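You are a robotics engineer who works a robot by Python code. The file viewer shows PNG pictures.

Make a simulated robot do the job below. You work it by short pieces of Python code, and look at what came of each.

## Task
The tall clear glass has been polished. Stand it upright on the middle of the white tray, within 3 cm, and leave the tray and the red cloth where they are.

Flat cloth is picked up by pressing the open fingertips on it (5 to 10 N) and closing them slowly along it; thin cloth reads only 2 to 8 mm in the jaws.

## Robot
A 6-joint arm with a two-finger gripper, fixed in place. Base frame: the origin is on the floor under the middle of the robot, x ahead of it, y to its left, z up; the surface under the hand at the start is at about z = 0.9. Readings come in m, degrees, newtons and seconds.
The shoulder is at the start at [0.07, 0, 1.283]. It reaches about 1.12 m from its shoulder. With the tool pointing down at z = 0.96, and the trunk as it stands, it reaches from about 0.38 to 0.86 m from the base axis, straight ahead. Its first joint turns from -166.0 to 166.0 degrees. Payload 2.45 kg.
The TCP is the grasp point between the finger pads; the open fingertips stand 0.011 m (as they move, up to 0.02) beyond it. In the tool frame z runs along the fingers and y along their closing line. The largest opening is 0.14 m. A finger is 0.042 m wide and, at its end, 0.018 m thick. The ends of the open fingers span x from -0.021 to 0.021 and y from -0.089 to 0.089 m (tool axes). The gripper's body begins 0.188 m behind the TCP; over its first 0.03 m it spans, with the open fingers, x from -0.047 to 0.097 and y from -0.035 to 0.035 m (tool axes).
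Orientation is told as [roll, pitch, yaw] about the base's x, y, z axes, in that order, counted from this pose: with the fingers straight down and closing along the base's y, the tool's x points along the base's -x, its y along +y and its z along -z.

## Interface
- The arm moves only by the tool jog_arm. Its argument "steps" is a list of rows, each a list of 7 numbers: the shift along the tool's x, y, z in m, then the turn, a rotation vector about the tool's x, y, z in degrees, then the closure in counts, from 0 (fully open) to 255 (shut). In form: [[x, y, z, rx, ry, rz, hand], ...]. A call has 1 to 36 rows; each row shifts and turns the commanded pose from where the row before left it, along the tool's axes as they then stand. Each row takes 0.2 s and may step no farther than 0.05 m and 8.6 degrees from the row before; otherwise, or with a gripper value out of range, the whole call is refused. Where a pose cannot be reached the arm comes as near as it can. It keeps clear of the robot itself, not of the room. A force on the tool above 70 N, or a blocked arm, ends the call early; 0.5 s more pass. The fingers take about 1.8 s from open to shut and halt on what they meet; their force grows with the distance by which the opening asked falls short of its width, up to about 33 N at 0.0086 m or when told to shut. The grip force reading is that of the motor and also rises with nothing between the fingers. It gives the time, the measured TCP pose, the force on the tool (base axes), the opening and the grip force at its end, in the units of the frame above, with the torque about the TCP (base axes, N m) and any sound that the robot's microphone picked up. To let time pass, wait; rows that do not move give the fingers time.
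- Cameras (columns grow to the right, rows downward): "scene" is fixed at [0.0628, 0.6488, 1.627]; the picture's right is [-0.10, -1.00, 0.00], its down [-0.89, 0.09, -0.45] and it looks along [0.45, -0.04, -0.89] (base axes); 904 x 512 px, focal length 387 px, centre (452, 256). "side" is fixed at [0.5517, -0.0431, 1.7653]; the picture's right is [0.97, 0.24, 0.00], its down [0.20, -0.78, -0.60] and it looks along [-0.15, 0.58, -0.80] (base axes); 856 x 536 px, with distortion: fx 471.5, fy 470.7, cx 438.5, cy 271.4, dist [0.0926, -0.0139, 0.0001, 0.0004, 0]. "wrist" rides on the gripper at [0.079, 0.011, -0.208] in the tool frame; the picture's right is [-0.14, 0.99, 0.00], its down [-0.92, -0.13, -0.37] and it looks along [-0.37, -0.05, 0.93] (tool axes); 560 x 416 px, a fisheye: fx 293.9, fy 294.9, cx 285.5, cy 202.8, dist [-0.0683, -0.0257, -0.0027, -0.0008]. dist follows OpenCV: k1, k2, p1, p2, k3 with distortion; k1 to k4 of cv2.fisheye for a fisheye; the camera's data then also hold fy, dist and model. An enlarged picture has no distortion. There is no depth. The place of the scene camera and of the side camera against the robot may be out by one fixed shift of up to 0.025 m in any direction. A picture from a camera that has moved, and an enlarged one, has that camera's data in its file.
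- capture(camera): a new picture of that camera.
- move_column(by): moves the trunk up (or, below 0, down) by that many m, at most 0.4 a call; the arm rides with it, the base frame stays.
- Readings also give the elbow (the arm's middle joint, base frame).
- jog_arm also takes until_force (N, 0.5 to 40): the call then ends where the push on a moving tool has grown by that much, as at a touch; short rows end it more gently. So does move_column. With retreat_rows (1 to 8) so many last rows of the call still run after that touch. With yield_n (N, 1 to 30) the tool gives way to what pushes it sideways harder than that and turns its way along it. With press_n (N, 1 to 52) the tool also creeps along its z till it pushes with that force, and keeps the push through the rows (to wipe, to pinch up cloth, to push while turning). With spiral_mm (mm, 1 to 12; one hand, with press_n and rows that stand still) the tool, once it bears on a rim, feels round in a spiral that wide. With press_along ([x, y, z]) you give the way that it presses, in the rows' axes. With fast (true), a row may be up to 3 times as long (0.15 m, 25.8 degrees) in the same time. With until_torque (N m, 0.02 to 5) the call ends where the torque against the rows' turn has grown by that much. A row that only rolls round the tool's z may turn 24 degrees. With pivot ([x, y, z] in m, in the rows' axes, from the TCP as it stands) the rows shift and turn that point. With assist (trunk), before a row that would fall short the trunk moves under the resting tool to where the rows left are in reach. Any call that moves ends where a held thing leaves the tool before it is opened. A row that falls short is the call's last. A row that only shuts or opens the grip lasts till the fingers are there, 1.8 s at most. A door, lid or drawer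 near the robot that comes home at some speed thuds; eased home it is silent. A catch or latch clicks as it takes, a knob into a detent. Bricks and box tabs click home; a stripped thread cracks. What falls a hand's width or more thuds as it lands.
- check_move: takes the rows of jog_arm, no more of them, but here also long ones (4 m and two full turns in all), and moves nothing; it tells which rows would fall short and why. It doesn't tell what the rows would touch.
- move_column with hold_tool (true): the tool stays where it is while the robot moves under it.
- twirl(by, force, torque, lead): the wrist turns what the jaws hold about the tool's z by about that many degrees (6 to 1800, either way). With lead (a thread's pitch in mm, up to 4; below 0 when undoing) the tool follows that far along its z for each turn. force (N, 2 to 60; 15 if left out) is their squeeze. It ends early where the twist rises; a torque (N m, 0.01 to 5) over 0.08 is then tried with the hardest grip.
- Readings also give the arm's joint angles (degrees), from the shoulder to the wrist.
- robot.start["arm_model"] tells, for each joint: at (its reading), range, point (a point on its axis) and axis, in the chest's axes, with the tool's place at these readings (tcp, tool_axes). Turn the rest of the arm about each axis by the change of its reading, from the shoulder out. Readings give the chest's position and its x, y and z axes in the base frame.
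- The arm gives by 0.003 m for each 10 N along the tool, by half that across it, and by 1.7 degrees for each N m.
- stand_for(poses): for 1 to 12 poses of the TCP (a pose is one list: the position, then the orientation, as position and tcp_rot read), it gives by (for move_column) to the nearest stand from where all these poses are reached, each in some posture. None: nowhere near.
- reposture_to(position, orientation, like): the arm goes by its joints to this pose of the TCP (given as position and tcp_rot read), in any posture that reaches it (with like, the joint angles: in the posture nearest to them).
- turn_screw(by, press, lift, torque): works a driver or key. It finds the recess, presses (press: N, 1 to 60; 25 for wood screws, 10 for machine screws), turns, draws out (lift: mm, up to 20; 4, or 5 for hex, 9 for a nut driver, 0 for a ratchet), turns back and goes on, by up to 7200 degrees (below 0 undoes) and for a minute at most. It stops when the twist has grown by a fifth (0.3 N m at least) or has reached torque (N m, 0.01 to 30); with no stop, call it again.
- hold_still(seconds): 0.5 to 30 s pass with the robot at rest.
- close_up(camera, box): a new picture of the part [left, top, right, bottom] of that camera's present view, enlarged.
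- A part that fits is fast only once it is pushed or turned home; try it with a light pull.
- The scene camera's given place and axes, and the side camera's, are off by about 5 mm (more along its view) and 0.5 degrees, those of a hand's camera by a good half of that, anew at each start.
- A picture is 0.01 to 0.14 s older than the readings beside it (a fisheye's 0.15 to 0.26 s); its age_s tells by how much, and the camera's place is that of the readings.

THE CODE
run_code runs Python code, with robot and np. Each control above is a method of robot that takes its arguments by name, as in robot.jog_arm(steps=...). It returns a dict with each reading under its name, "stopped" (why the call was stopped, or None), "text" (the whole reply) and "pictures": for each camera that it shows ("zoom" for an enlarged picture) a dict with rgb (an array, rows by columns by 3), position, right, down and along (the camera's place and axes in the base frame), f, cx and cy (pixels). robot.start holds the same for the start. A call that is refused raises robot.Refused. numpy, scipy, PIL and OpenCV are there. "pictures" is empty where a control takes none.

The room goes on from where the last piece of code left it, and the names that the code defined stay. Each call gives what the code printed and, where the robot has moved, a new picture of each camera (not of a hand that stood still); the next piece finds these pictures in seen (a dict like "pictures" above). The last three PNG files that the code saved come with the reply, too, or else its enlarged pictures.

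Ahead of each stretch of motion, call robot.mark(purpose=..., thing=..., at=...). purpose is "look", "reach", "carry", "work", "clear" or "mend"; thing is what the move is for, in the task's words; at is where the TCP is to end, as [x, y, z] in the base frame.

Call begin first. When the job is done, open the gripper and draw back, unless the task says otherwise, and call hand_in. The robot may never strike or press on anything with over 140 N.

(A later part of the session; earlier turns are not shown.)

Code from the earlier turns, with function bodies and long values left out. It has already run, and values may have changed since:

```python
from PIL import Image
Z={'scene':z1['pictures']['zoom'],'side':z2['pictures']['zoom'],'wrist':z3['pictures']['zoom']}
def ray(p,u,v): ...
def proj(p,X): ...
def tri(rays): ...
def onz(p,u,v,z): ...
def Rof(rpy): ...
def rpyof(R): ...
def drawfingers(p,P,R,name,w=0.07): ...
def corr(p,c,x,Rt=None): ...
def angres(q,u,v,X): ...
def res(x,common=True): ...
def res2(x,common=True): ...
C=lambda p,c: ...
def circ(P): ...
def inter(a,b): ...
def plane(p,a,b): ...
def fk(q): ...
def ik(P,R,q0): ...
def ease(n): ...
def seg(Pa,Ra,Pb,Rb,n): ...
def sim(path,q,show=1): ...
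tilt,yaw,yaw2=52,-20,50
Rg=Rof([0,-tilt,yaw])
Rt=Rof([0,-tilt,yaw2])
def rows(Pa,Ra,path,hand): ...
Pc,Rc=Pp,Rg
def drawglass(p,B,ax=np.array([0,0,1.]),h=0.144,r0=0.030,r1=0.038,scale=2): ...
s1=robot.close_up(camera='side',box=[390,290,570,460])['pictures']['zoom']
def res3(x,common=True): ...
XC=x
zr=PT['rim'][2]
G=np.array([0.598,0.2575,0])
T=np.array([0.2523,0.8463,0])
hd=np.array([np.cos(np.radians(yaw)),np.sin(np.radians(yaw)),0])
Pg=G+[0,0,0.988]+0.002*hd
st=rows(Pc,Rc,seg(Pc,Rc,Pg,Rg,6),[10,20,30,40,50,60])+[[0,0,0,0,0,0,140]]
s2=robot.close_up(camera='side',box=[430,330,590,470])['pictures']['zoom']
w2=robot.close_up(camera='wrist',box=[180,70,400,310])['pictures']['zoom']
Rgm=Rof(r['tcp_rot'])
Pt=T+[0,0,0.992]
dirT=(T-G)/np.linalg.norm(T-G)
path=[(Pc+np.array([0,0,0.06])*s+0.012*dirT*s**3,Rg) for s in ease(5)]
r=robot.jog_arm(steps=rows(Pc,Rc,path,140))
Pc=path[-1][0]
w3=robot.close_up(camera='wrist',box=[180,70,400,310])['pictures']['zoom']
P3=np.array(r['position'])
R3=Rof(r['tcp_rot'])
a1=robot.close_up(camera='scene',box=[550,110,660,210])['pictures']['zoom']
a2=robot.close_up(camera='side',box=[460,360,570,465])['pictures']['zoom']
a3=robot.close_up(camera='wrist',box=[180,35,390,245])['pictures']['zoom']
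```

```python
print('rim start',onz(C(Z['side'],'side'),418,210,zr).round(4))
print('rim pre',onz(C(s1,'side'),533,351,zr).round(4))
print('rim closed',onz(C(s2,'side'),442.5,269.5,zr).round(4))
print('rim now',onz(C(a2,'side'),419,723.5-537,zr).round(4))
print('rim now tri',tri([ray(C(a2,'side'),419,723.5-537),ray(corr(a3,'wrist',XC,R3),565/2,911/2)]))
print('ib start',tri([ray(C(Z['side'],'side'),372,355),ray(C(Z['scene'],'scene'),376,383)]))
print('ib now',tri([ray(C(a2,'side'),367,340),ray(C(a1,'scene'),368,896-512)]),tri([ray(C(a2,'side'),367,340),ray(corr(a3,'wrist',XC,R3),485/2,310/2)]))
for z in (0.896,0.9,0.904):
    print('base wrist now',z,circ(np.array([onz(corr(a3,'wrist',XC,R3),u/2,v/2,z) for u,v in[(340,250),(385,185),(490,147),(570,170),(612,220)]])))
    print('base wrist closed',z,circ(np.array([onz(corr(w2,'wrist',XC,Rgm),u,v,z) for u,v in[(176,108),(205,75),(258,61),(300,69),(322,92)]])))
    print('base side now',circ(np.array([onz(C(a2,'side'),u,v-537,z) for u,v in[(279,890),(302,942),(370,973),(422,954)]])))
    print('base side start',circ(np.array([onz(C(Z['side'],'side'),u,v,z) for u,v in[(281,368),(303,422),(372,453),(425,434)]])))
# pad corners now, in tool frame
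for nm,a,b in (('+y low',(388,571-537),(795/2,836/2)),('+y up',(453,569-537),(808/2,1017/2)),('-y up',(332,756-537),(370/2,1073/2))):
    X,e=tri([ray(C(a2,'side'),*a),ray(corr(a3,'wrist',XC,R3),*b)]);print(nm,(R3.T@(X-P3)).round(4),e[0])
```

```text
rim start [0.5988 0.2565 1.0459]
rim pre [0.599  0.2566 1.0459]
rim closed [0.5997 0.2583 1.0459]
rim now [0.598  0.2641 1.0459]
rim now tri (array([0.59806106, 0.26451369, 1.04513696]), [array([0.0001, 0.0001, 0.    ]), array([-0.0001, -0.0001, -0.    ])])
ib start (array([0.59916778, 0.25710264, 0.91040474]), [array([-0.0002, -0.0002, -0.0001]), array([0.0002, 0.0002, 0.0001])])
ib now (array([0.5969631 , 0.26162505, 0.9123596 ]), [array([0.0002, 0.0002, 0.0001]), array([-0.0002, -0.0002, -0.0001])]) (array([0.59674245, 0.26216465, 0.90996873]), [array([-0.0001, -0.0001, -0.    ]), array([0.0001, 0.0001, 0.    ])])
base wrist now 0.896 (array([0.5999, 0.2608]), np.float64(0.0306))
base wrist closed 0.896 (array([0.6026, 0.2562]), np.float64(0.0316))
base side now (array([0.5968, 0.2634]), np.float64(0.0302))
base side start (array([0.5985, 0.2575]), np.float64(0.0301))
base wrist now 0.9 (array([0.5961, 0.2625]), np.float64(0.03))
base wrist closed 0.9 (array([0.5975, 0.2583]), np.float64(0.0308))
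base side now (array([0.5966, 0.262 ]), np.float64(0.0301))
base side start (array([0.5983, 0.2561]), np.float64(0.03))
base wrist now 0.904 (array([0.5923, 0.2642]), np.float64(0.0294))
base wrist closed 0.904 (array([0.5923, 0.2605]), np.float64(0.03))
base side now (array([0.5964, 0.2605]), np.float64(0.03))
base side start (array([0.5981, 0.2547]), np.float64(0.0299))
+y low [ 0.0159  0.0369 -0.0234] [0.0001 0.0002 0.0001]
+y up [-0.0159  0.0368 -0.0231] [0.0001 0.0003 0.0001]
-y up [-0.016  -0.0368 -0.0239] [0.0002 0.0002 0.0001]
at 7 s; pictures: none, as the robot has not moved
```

```python
robot.mark(purpose='mend',thing='tall clear glass',at=[0.598,0.2615,0.985])
h=robot.hold_still(seconds=0.5);print(h['text'])
a4=robot.close_up(camera='wrist',box=[215,140,365,260])['pictures']['zoom']
```

```text
t: 8.0
position: [0.5942, 0.2677, 1.0456]
tcp_rot: [-0.1, -51.9, -20.0]
ft_force: [-0.2, 0.0, 0.5]
mean force: [-0.16, -0.3, -0.14]
wrist_torque: [0.0, 0.04, -0.03]
grip_width: 0.074
grasp_force: 32.8
joint angles: [-50.9, 37.4, 0.0, 122.1, -91.7, 48.1, 153.5]
elbow: [0.2484, 0.219, 1.5902]
trunk travel left (down, up): [-0.093, 0.137]
chest position: [0.0399, 0.0006, 1.2821]
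chest axes: [[1.0, 0.0, 0.0], [0.0, 1.0, 0.0], [0.0, 0.0, 1.0]]
at 8 s; pictures: scene, wrist, side, 037_zoom.png
```

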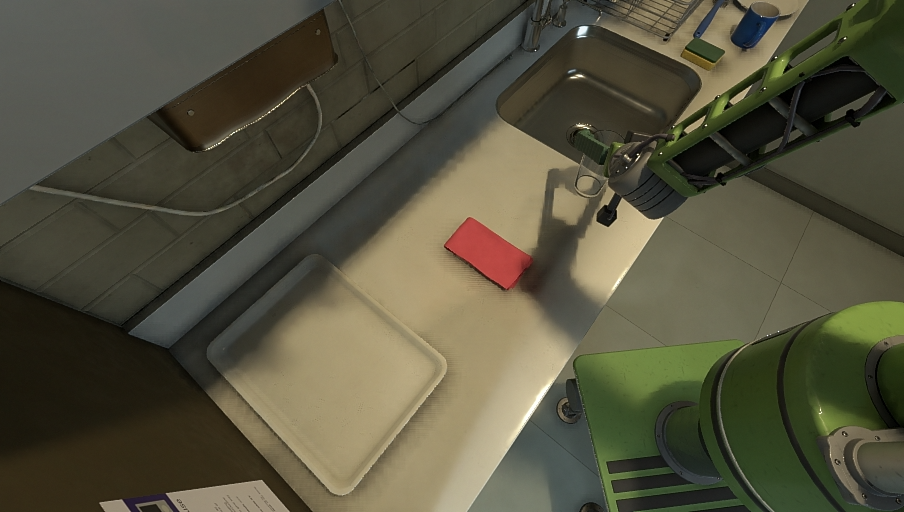

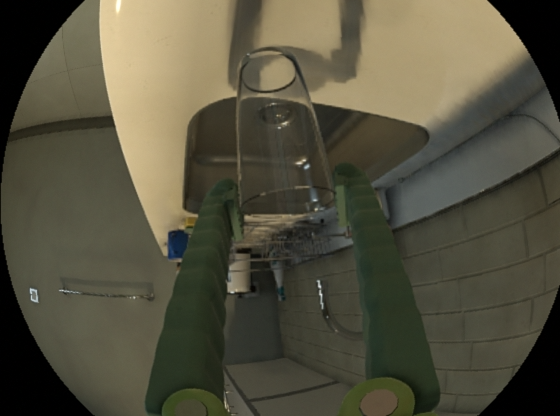

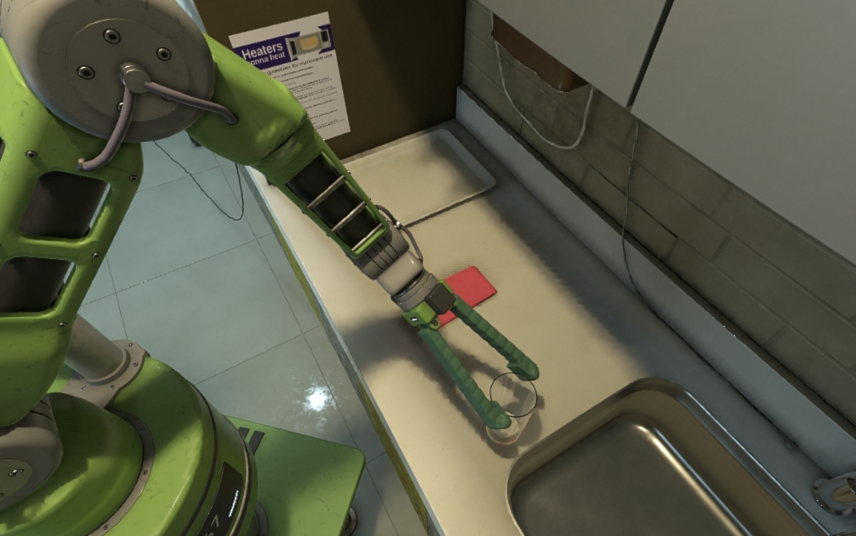

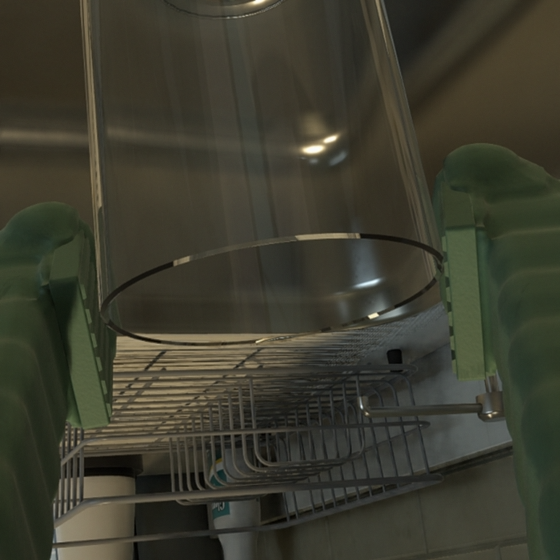

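```python
b2=robot.close_up(camera='side',box=[460,360,570,465])['pictures']['zoom']
b3=robot.close_up(camera='wrist',box=[180,35,390,245])['pictures']['zoom']
B=np.array([0.5964,0.2624,0.900])
Image.fromarray(drawglass(C(b2,'side'),B,h=0.1455,scale=1)).save('b2.png')
Image.fromarray(drawglass(corr(b3,'wrist',XC,R3),B,h=0.1455)).save('b3.png')
```

```text
at 8 s; pictures: b2.png, b3.png
```

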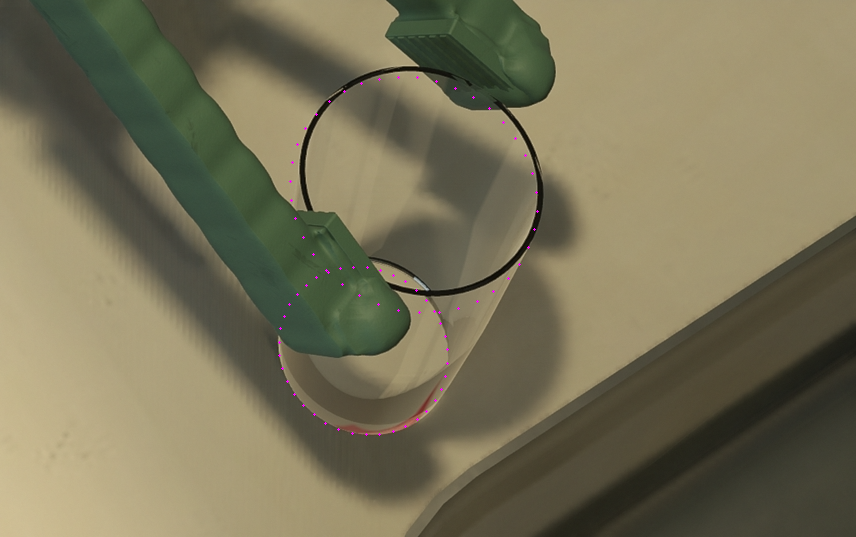

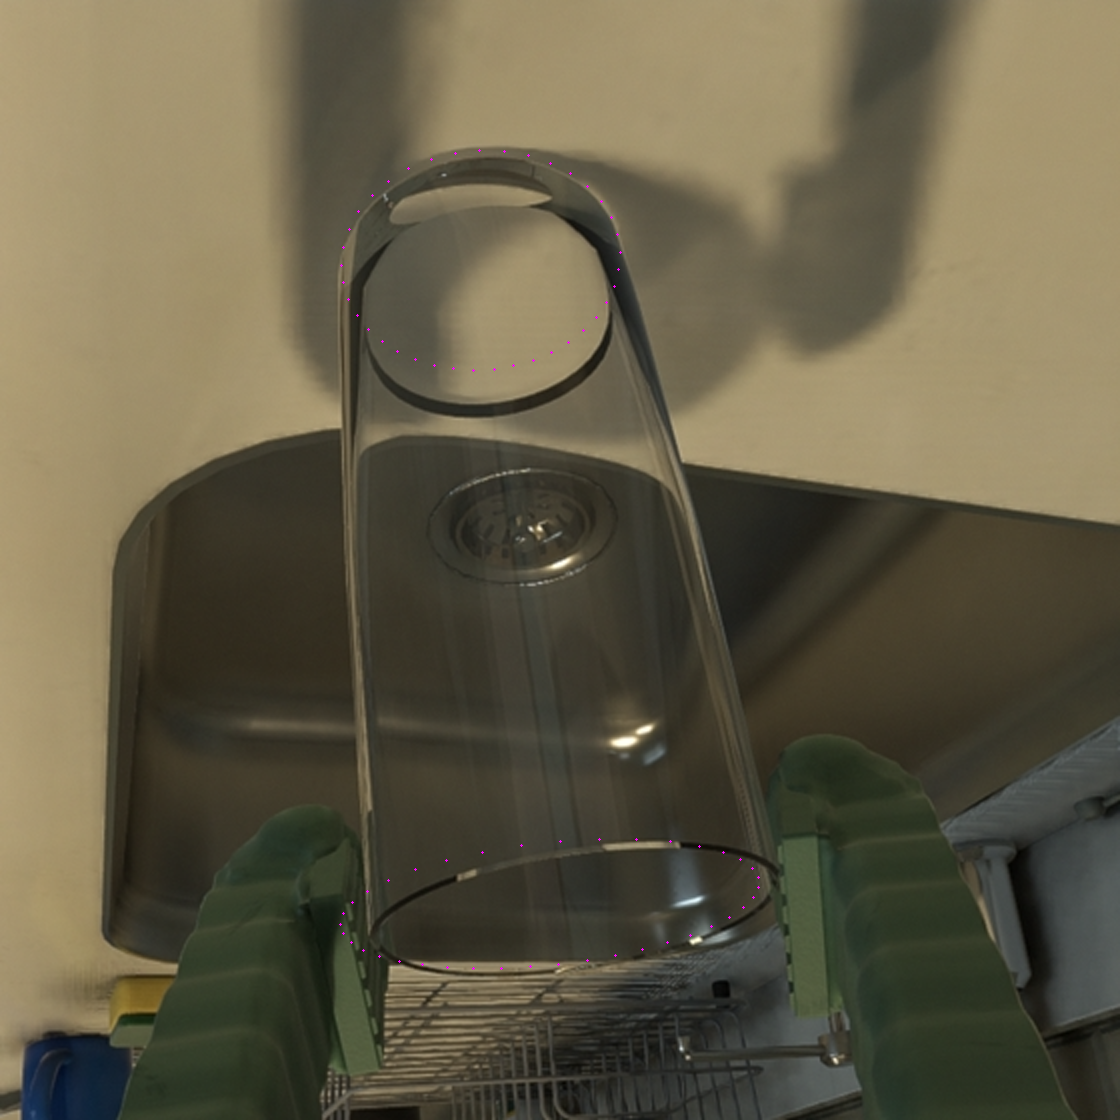

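```python
Pg=np.array([0.5964,0.2624,0.976])+0.007*hd-np.array([0.0007,0.0004,0])
robot.mark(purpose='mend',thing='tall clear glass',at=Pg.tolist())
st=[[0,0,0,0,0,0,70]]+rows(Pc,Rc,seg(Pc,Rc,Pg,Rg,5),70)+[[0,0,0,0,0,0,255]]
r=robot.jog_arm(steps=st);print(r['text']);Pc=Pg
Pgm=np.array(r['position']);Rgm=Rof(r['tcp_rot'])
s2=robot.close_up(camera='side',box=[460,360,570,465])['pictures']['zoom']
w2=robot.close_up(camera='wrist',box=[170,70,410,310])['pictures']['zoom']
Image.fromarray(drawglass(C(s2,'side'),B,h=0.1455,scale=1)).save('b2.png')
Image.fromarray(drawglass(corr(w2,'wrist',XC,Rgm),B,h=0.1455)).save('b3.png')
```

```text
t: 12.1
position: [0.6031, 0.2604, 0.9752]
tcp_rot: [0.0, -51.9, -20.1]
ft_force: [-0.5, 0.7, 0.0]
wrist_torque: [0.03, -0.02, 0.0]
grip_width: 0.0755
grasp_force: 31.5
joint angles: [-49.5, 46.9, 0.0, 120.2, -99.9, 48.5, 163.7]
elbow: [0.2857, 0.2526, 1.5373]
joints allow a turn about the tool's z of: [10.0, -330.0]
trunk travel left (down, up): [-0.093, 0.137]
chest position: [0.0399, 0.0006, 1.2821]
chest axes: [[1.0, 0.0, 0.0], [0.0, 1.0, 0.0], [0.0, 0.0, 1.0]]
at 12 s; pictures: scene, wrist, side, b2.png, b3.png
```

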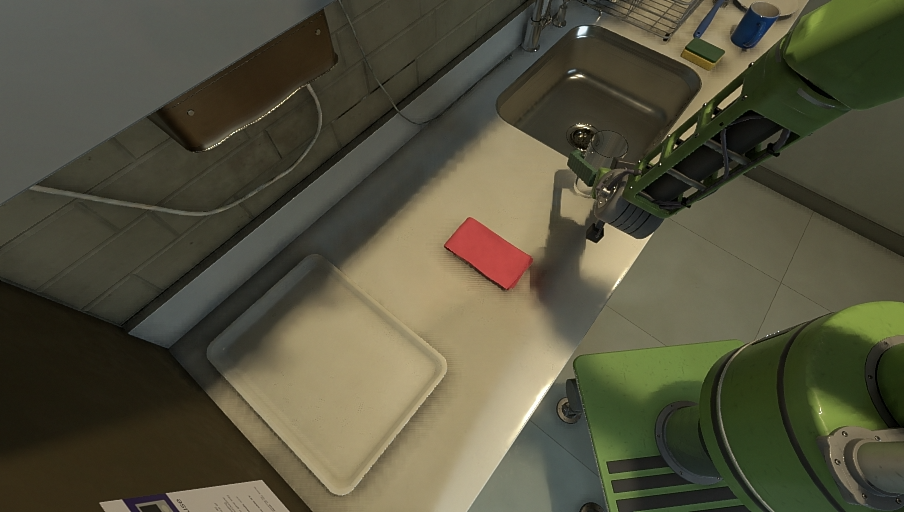

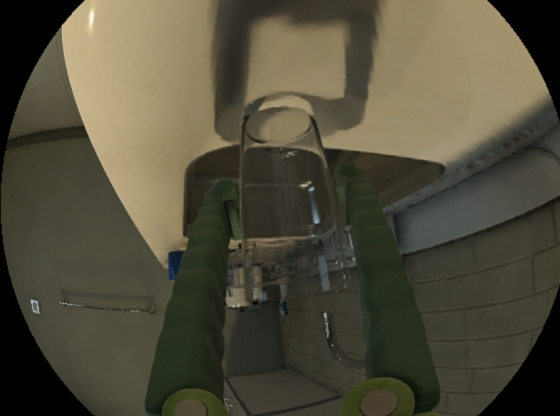

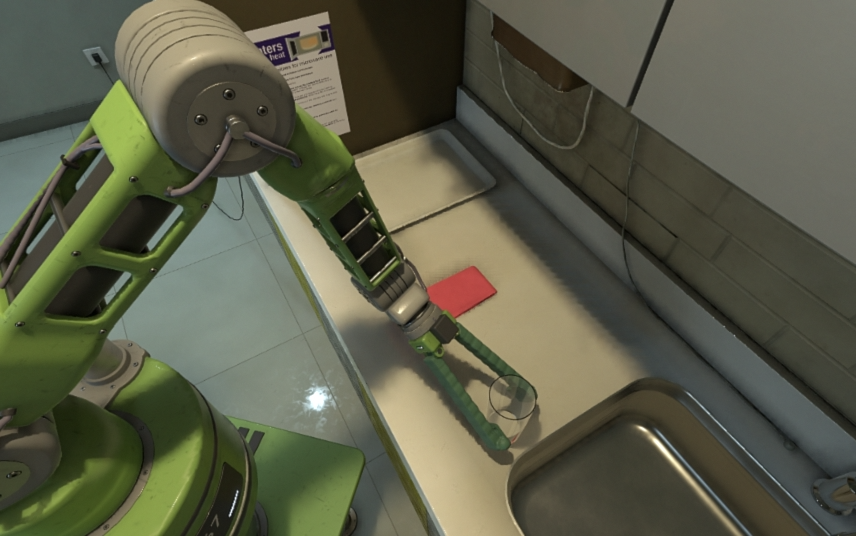

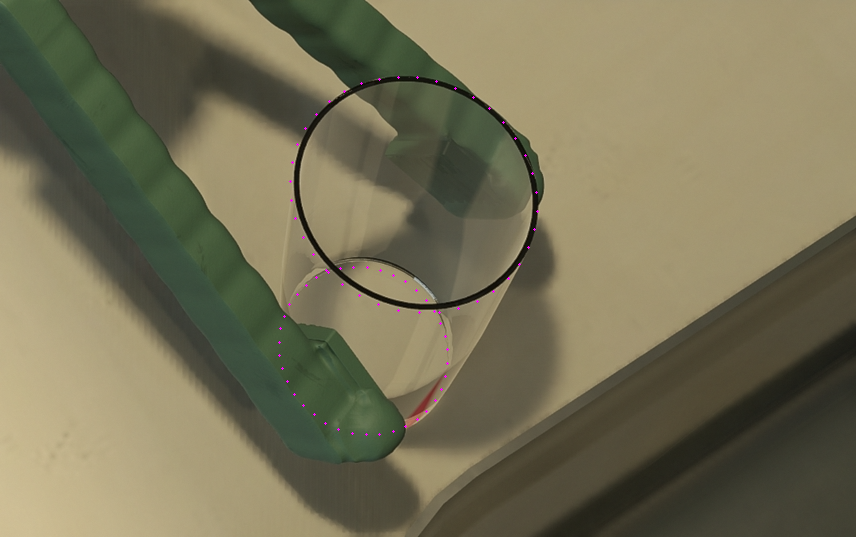

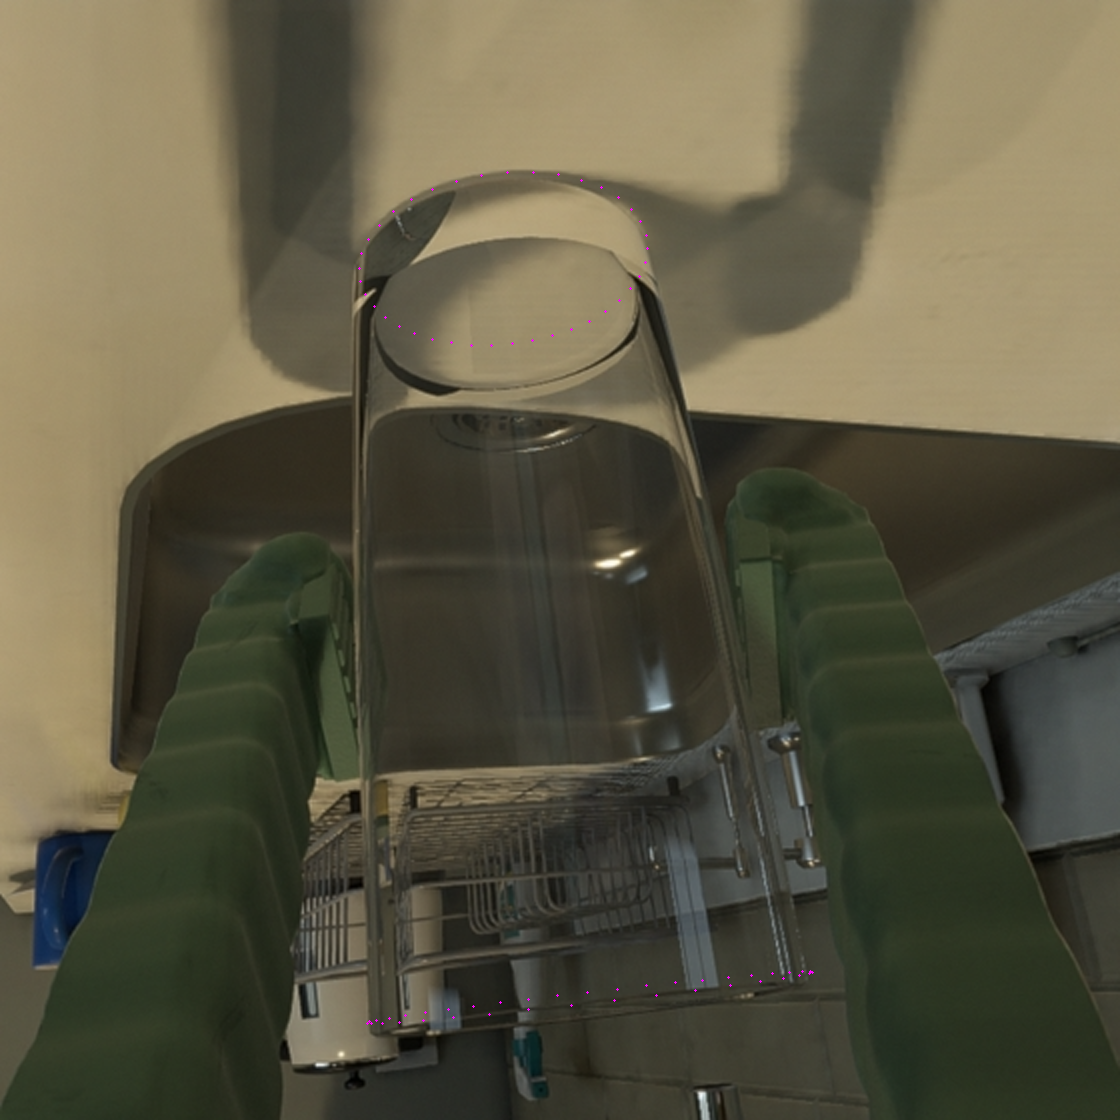

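```python
hd2=np.array([np.cos(np.radians(yaw2)),np.sin(np.radians(yaw2)),0])
Pt=T+[0,0,0.98]+0.007*hd2
robot.mark(purpose='carry',thing='tall clear glass',at=Pt.tolist())
path=seg(Pc,Rc,Pc+[0,0,0.045],Rg,5)
r=robot.jog_arm(steps=rows(Pc,Rc,path,255));print(r['text']);Pc=path[-1][0]
w3=robot.close_up(camera='wrist',box=[170,70,410,310])['pictures']['zoom']
Image.fromarray(np.hstack([w2['rgb'],w3['rgb']])).save('cmp.png')
```

```text
t: 13.4
position: [0.6031, 0.2589, 1.0199]
tcp_rot: [-0.1, -52.0, -20.1]
ft_force: [-0.6, 0.2, -3.3]
wrist_torque: [0.01, 0.01, 0.02]
grip_width: 0.0755
grasp_force: 31.4
joint angles: [-49.5, 40.7, 0.0, 121.8, -95.9, 47.8, 157.6]
elbow: [0.265, 0.229, 1.574]
joints allow a turn about the tool's z of: [10.0, -330.0]
trunk travel left (down, up): [-0.093, 0.137]
chest position: [0.0401, 0.0006, 1.2821]
chest axes: [[1.0, 0.0, -0.0001], [0.0, 1.0, 0.0], [0.0001, 0.0, 1.0]]
at 13 s; pictures: scene, wrist, side, cmp.png
```

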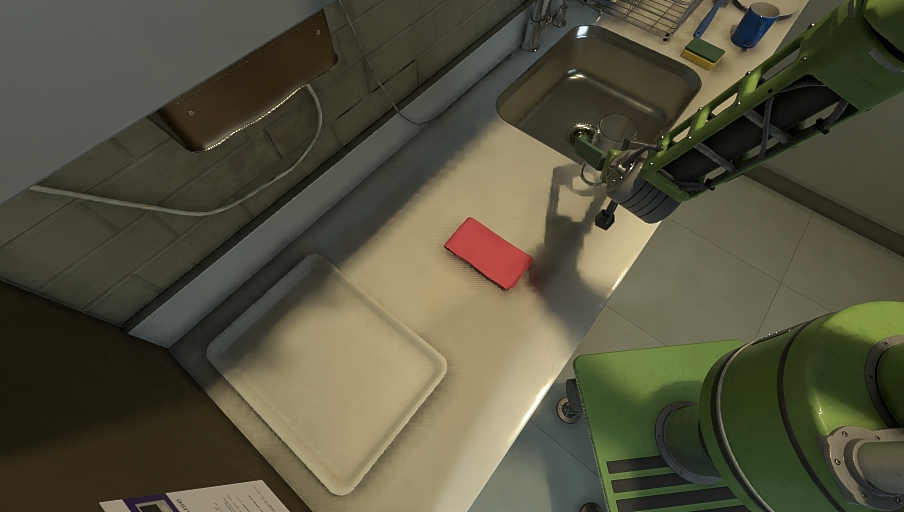

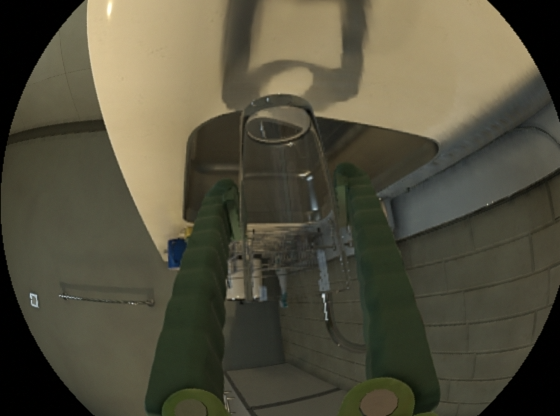

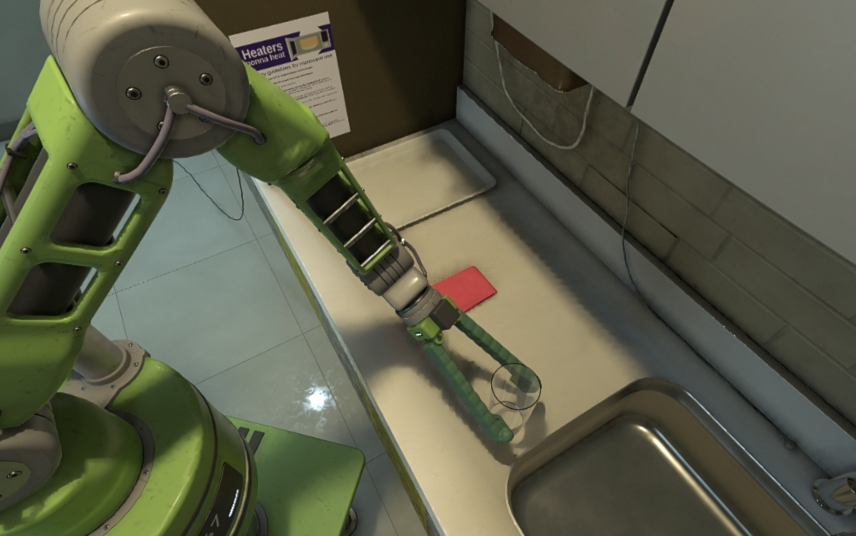

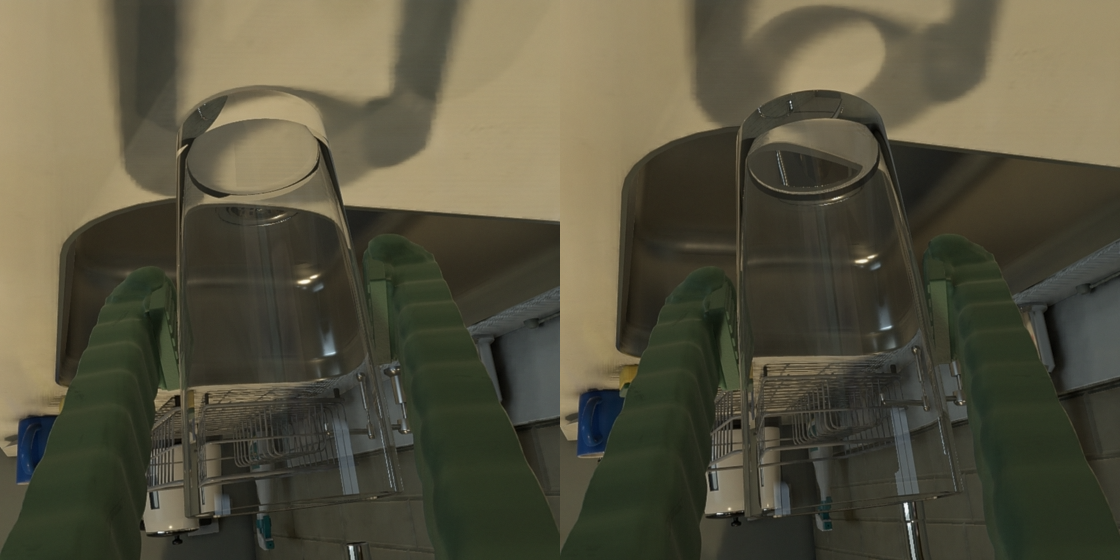

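```python
Pa=Pt.copy();Pa[2]=0.997
path=seg(Pc,Rc,Pa,Rt,25)
from scipy.interpolate import PchipInterpolator
zf=PchipInterpolator([0,0.2,0.68,1.0],[Pc[2],1.031,1.031,Pa[2]])
path=[(np.array([p[0],p[1],float(zf((i+1)/25))]),R) for i,(p,R) in enumerate(path)]
st=rows(Pc,Rc,path,255)
ck=robot.check_move(steps=st);print(ck['text'])
if 'every row is in reach' in ck['text']:
    robot.mark(purpose='carry',thing='tall clear glass',at=Pt.tolist())
    r=robot.jog_arm(steps=st);print(r['text']);Pc,Rc=path[-1]
    P4=np.array(r['position']);R4=Rof(r['tcp_rot'])
    w4=robot.close_up(camera='wrist',box=[170,70,410,310])['pictures']['zoom']
    Image.fromarray(np.hstack([w2['rgb'],w4['rgb']])).save('cmp.png')
    Bt=Rgm.T@(B-Pgm);B4=P4+R4@Bt;print(B4)
    s4=robot.close_up(camera='side',box=[310,100,510,250])['pictures']['zoom']
    e4=robot.close_up(camera='scene',box=[190,240,470,505])['pictures']['zoom']
    Image.fromarray(drawglass(C(s4,'side'),B4,h=0.146,scale=1)).save('b2.png')
    Image.fromarray(drawglass(C(e4,'scene'),B4,h=0.146,scale=1)).save('b3.png')
```

```text
would fall short: row 21, 22, 23, 24, 25 (row 21: the arm would meet the robot's body; short by 0.017 m and 2.0 degrees; no clear posture reaches the last pose from here; it does with the tool turned by [-11.0, 10.0, 0.0] degrees about the base axes; with assist the robot looks for a place from which the rows are in reach)
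at 13 s; pictures: scene, wrist, side
```

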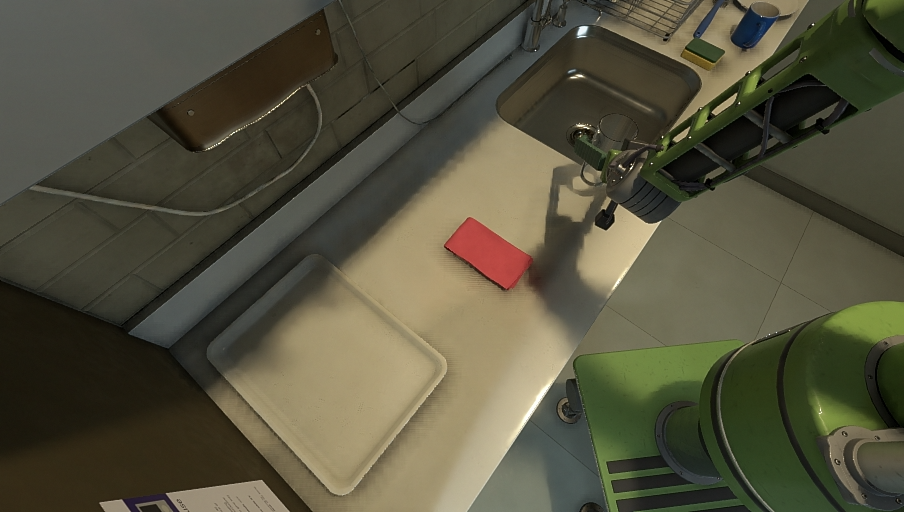

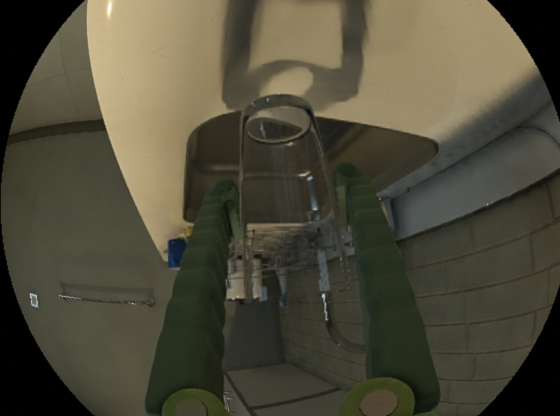

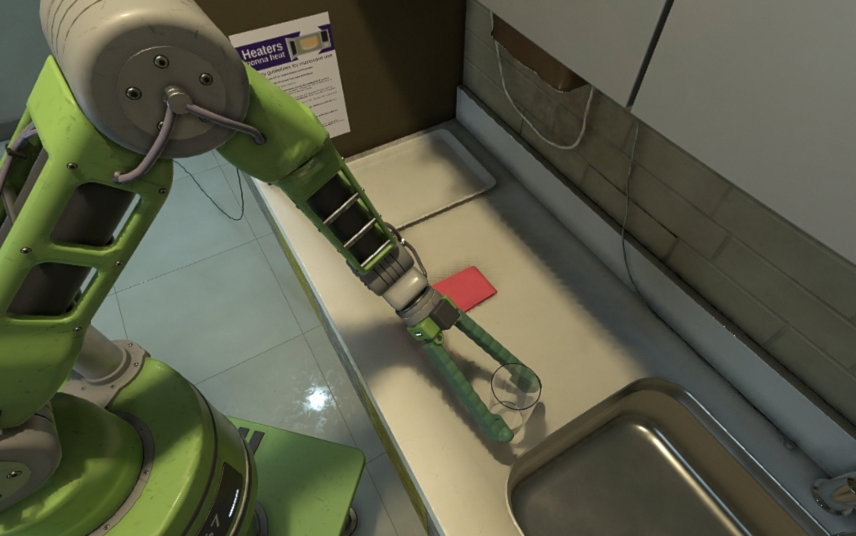

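```python
qn=np.array(r['joint angles'])
_,Q=sim(path,qn,0);print(Q[18:].round(0))
for y2 in (40,50,58,65,72,80):
    h2=np.array([np.cos(np.radians(y2)),np.sin(np.radians(y2)),0]);R2=Rof([0,-tilt,y2]);p2=T+[0,0,0.972]+0.007*h2
    pp=seg(Pc,Rc,p2+[0,0,0.055],R2,22)+[(p2+[0,0,0.035],R2),(p2+[0,0,0.015],R2),(p2,R2)]
    q,_=sim(pp,qn,0)
    print(y2,q.round(0),robot.check_move(steps=rows(Pc,Rc,pp,255))['text'])
    print('   stand',robot.stand_for(poses=[[*p2.tolist(),0,-tilt,y2]])['text'])
```

```text
[[-86.  51.   0.  93. -98.  35. 133.]
 [-87.  53.   0.  90. -98.  33. 130.]
 [-87.  54.   0.  87. -98.  32. 128.]
 [-87.  56.   0.  84. -98.  31. 127.]
 [-88.  57.   0.  82. -98.  30. 125.]
 [-88.  59.   0.  81. -98.  29. 125.]
 [-88.  59.   0.  80. -99.  29. 125.]]
40 [-90.  65.   0.  71. -84.  38. 120.] would fall short: row 16, 17, 18, 19, 20, 21, 22 (row 16: the arm would meet the robot's body; short by 0.012 m and 1.0 degrees; no clear posture reaches the last pose from here; it does with the tool turned by [-2.0, 12.0, 8.0] degrees about the base axes; with assist the robot looks for a place from which the rows are in reach)
   stand by: None
50 [ -88.   62.    0.   79. -101.   30.  129.] would fall short: row 19, 20, 21, 22 (row 19: the arm would meet the robot's body; short by 0.023 m and 2.0 degrees; no clear posture reaches the last pose from here; it does with the tool turned by [-11.0, 10.0, 0.0] degrees about the base axes; with assist the robot looks for a place from which the rows are in reach)
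   stand by: None
58 [ -85.   60.    0.   84. -119.   24.  139.] every row is in reach
   stand by: 0.0
65 [ -83.   59.    0.   86. -138.   21.  151.] every row is in reach
   stand by: 0.0
72 [ -80.   58.    0.   88. -160.   19.  166.] every row is in reach
   stand by: 0.0
80 [ -80.   58.    0.   87. -164.   16.  165.] would fall short: row 19, 21 (row 19: joint 4 at its end (1 is at the shoulder); short by 0.025 m and 4.0 degrees; another posture of the arm reaches the last pose; with assist the robot looks for a place from which the rows are in reach)
   stand by: 0.0
at 13 s; pictures: scene, wrist, side
```

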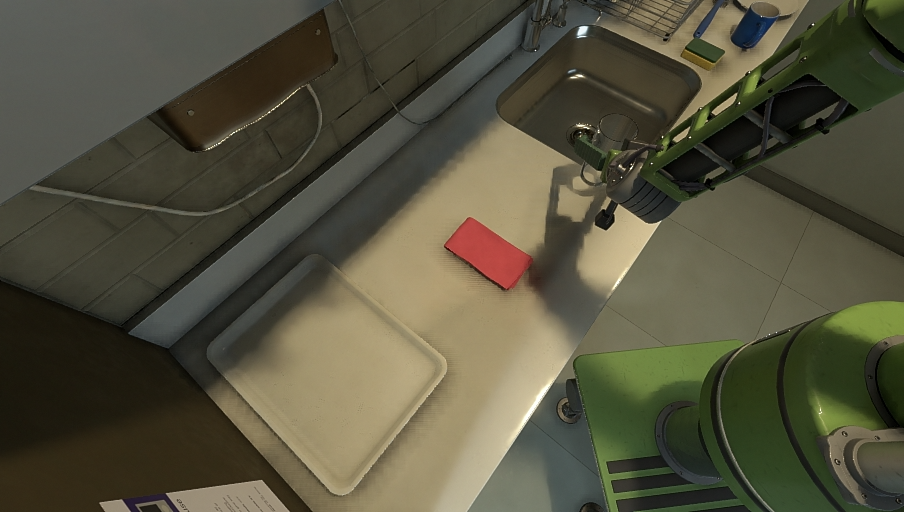

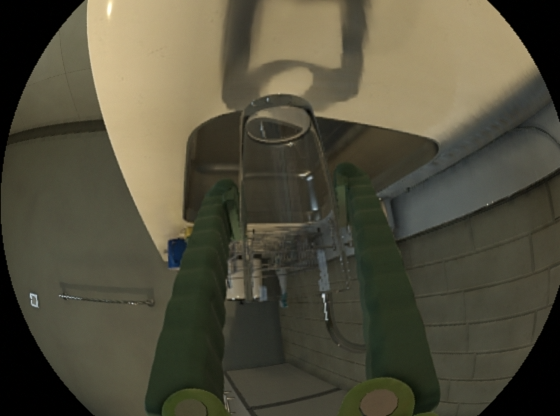

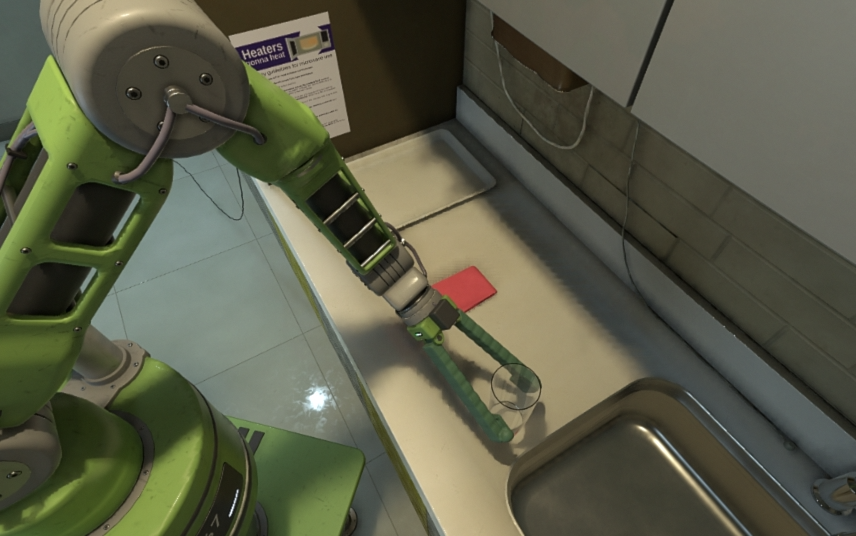

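```python
yaw2=66;hd2=np.array([np.cos(np.radians(yaw2)),np.sin(np.radians(yaw2)),0]);Rt=Rof([0,-tilt,yaw2])
Pt=T+[0,0,0.98]+0.007*hd2
Pa=Pt.copy();Pa[2]=0.997
path=seg(Pc,Rc,Pa,Rt,25)
path=[(np.array([p[0],p[1],float(zf((i+1)/25))]),R) for i,(p,R) in enumerate(path)]
st=rows(Pc,Rc,path,255)
tail=[(Pt-[0,0,0.01],Rt)]+[(Pt-k*0.04*Rt[:,2],Rt) for k in (1,2,3,4)]
print(sim(path+tail,qn,0)[1][-7:].round(0))
ck=robot.check_move(steps=st+rows(*path[-1],tail,255));print(ck['text'])
if 'every row is in reach' in ck['text']:
    robot.mark(purpose='carry',thing='tall clear glass',at=Pt.tolist())
    r=robot.jog_arm(steps=st);print(r['text']);Pc,Rc=path[-1]
    P4=np.array(r['position']);R4=Rof(r['tcp_rot'])
    w4=robot.close_up(camera='wrist',box=[170,70,410,310])['pictures']['zoom']
    Image.fromarray(np.hstack([w2['rgb'],w4['rgb']])).save('cmp.png')
    Bt=Rgm.T@(B-Pgm);B4=P4+R4@Bt;print(B4)
    s4=robot.close_up(camera='side',box=[310,100,510,250])['pictures']['zoom']
    e4=robot.close_up(camera='scene',box=[190,240,470,505])['pictures']['zoom']
    Image.fromarray(drawglass(C(s4,'side'),B4,h=0.146,scale=1)).save('b2.png')
    Image.fromarray(drawglass(C(e4,'scene'),B4,h=0.146,scale=1)).save('b3.png')
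```

```text
[[ -82.   55.    0.   88. -137.   19.  149.]
 [ -82.   56.    0.   88. -138.   19.  150.]
 [ -82.   59.    0.   87. -141.   21.  153.]
 [ -83.   53.    0.   94. -142.   22.  155.]
 [ -84.   47.    0.  101. -142.   24.  156.]
 [ -85.   42.    0.  108. -142.   25.  157.]
 [ -86.   37.    0.  113. -141.   26.  157.]]
every row is in reach
t: 18.9
position: [0.2556, 0.8536, 0.9962]
tcp_rot: [0.1, -52.4, 66.0]
ft_force: [-0.7, 0.5, -2.8]
wrist_torque: [0.01, 0.0, -0.04]
grip_width: 0.0755
grasp_force: 31.3
joint angles: [-82.4, 56.6, 0.0, 87.4, -139.0, 19.9, 150.9]
elbow: [0.119, 0.3658, 1.479]
joints allow a turn about the tool's z of: [20.0, -320.0]
trunk travel left (down, up): [-0.093, 0.137]
chest position: [0.04, 0.0007, 1.2821]
chest axes: [[1.0, 0.0, -0.0001], [0.0, 1.0, -0.0001], [0.0001, 0.0001, 1.0]]
[0.25335094 0.84768082 0.92094154]
at 19 s; pictures: scene, wrist, side, cmp.png, b2.png, b3.png
```

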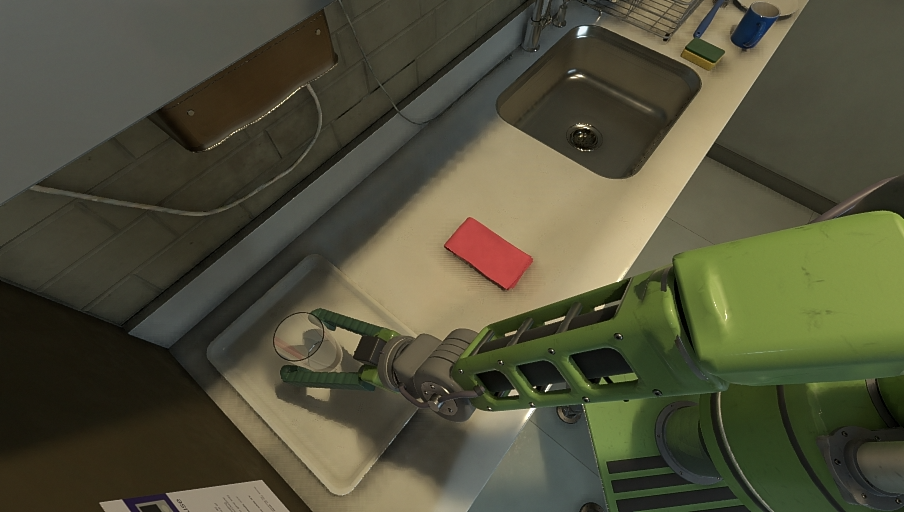

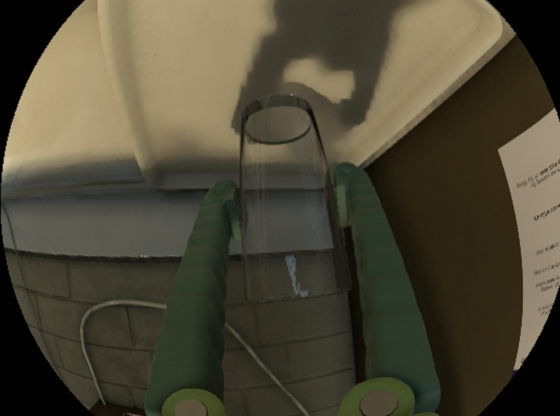

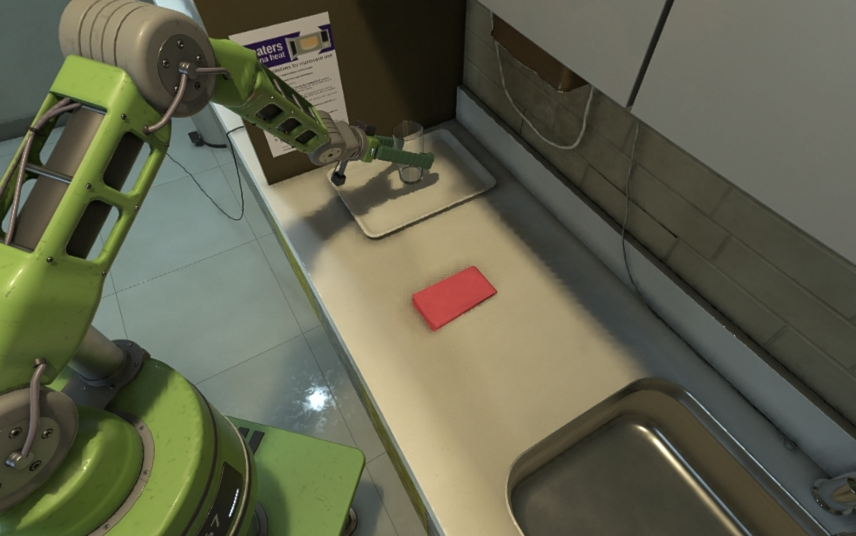

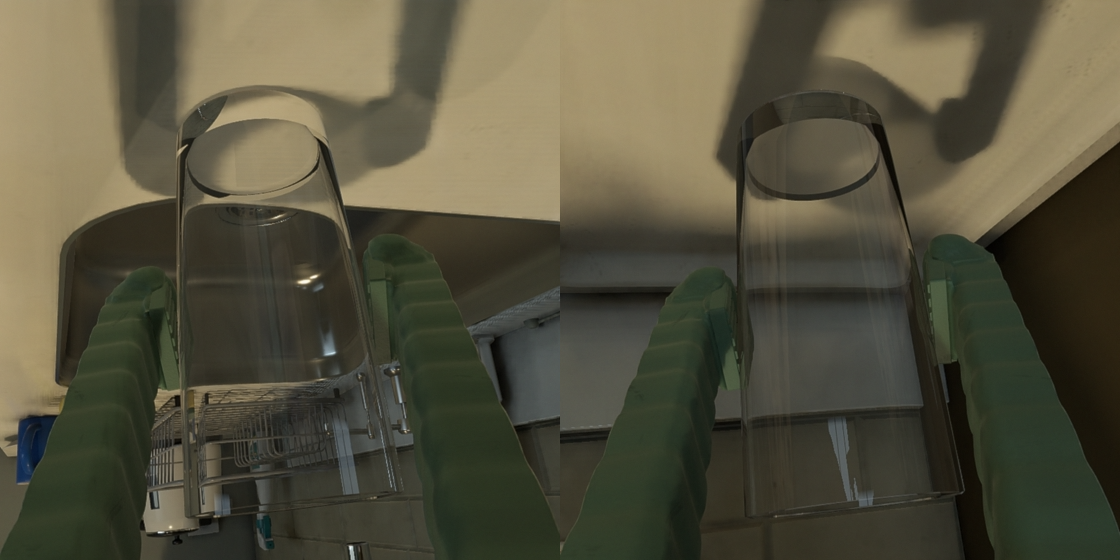

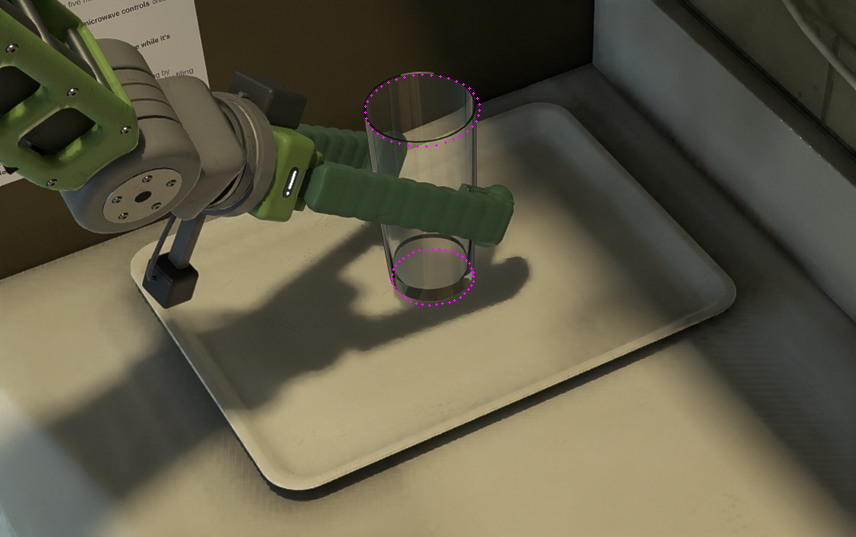

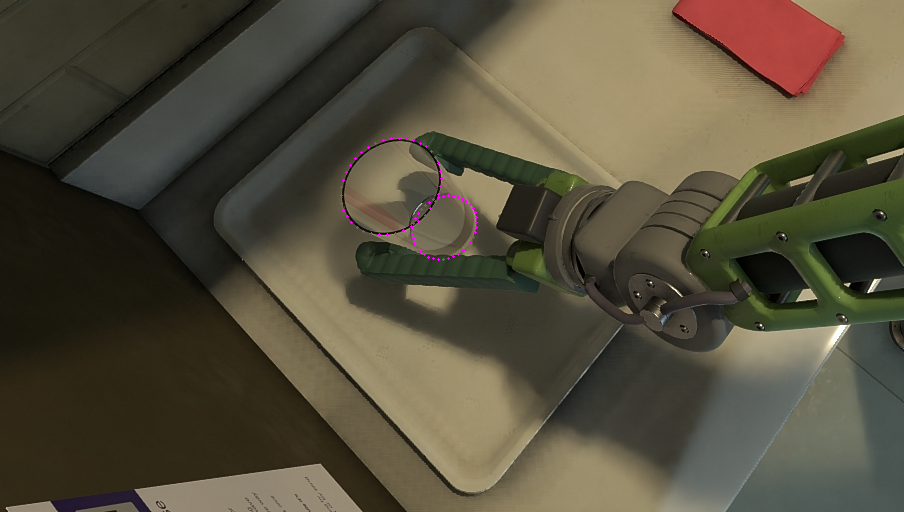

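```python
robot.mark(purpose='carry',thing='tall clear glass',at=Pt.tolist())
dz=np.cumsum([0.004,0.004,0.003]+[0.0015]*10)
path=[(Pc-[0,0,d],Rc) for d in dz]
r=robot.jog_arm(steps=rows(Pc,Rc,path,255),until_force=3.0);print(r['text'],r['stopped'])
w5=robot.close_up(camera='wrist',box=[170,70,410,310])['pictures']['zoom']
Image.fromarray(np.hstack([w4['rgb'],w5['rgb']])).save('cmp.png')
```

```text
t: 21.5
position: [0.2569, 0.8543, 0.9787]
tcp_rot: [0.1, -52.3, 65.9]
ft_force: [0.8, -0.8, -0.2]
wrist_torque: [-0.05, 0.0, 0.01]
grip_width: 0.0755
grasp_force: 31.7
joint angles: [-82.3, 58.4, 0.0, 86.7, -141.0, 20.6, 153.1]
elbow: [0.1204, 0.3737, 1.4665]
joints allow a turn about the tool's z of: [20.0, -320.0]
trunk travel left (down, up): [-0.093, 0.137]
chest position: [0.0399, 0.0007, 1.2821]
chest axes: [[1.0, 0.0, 0.0], [0.0, 1.0, -0.0001], [0.0, 0.0001, 1.0]]
stopped in row 11: the force on the tool changed by as much as was asked; the commanded pose now lies on the row's line, as far along as the tool got stopped in row 11: the force on the tool changed by as much as was asked; the commanded pose now lies on the row's line, as far along as the tool got
at 22 s; pictures: scene, wrist, side, cmp.png
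```

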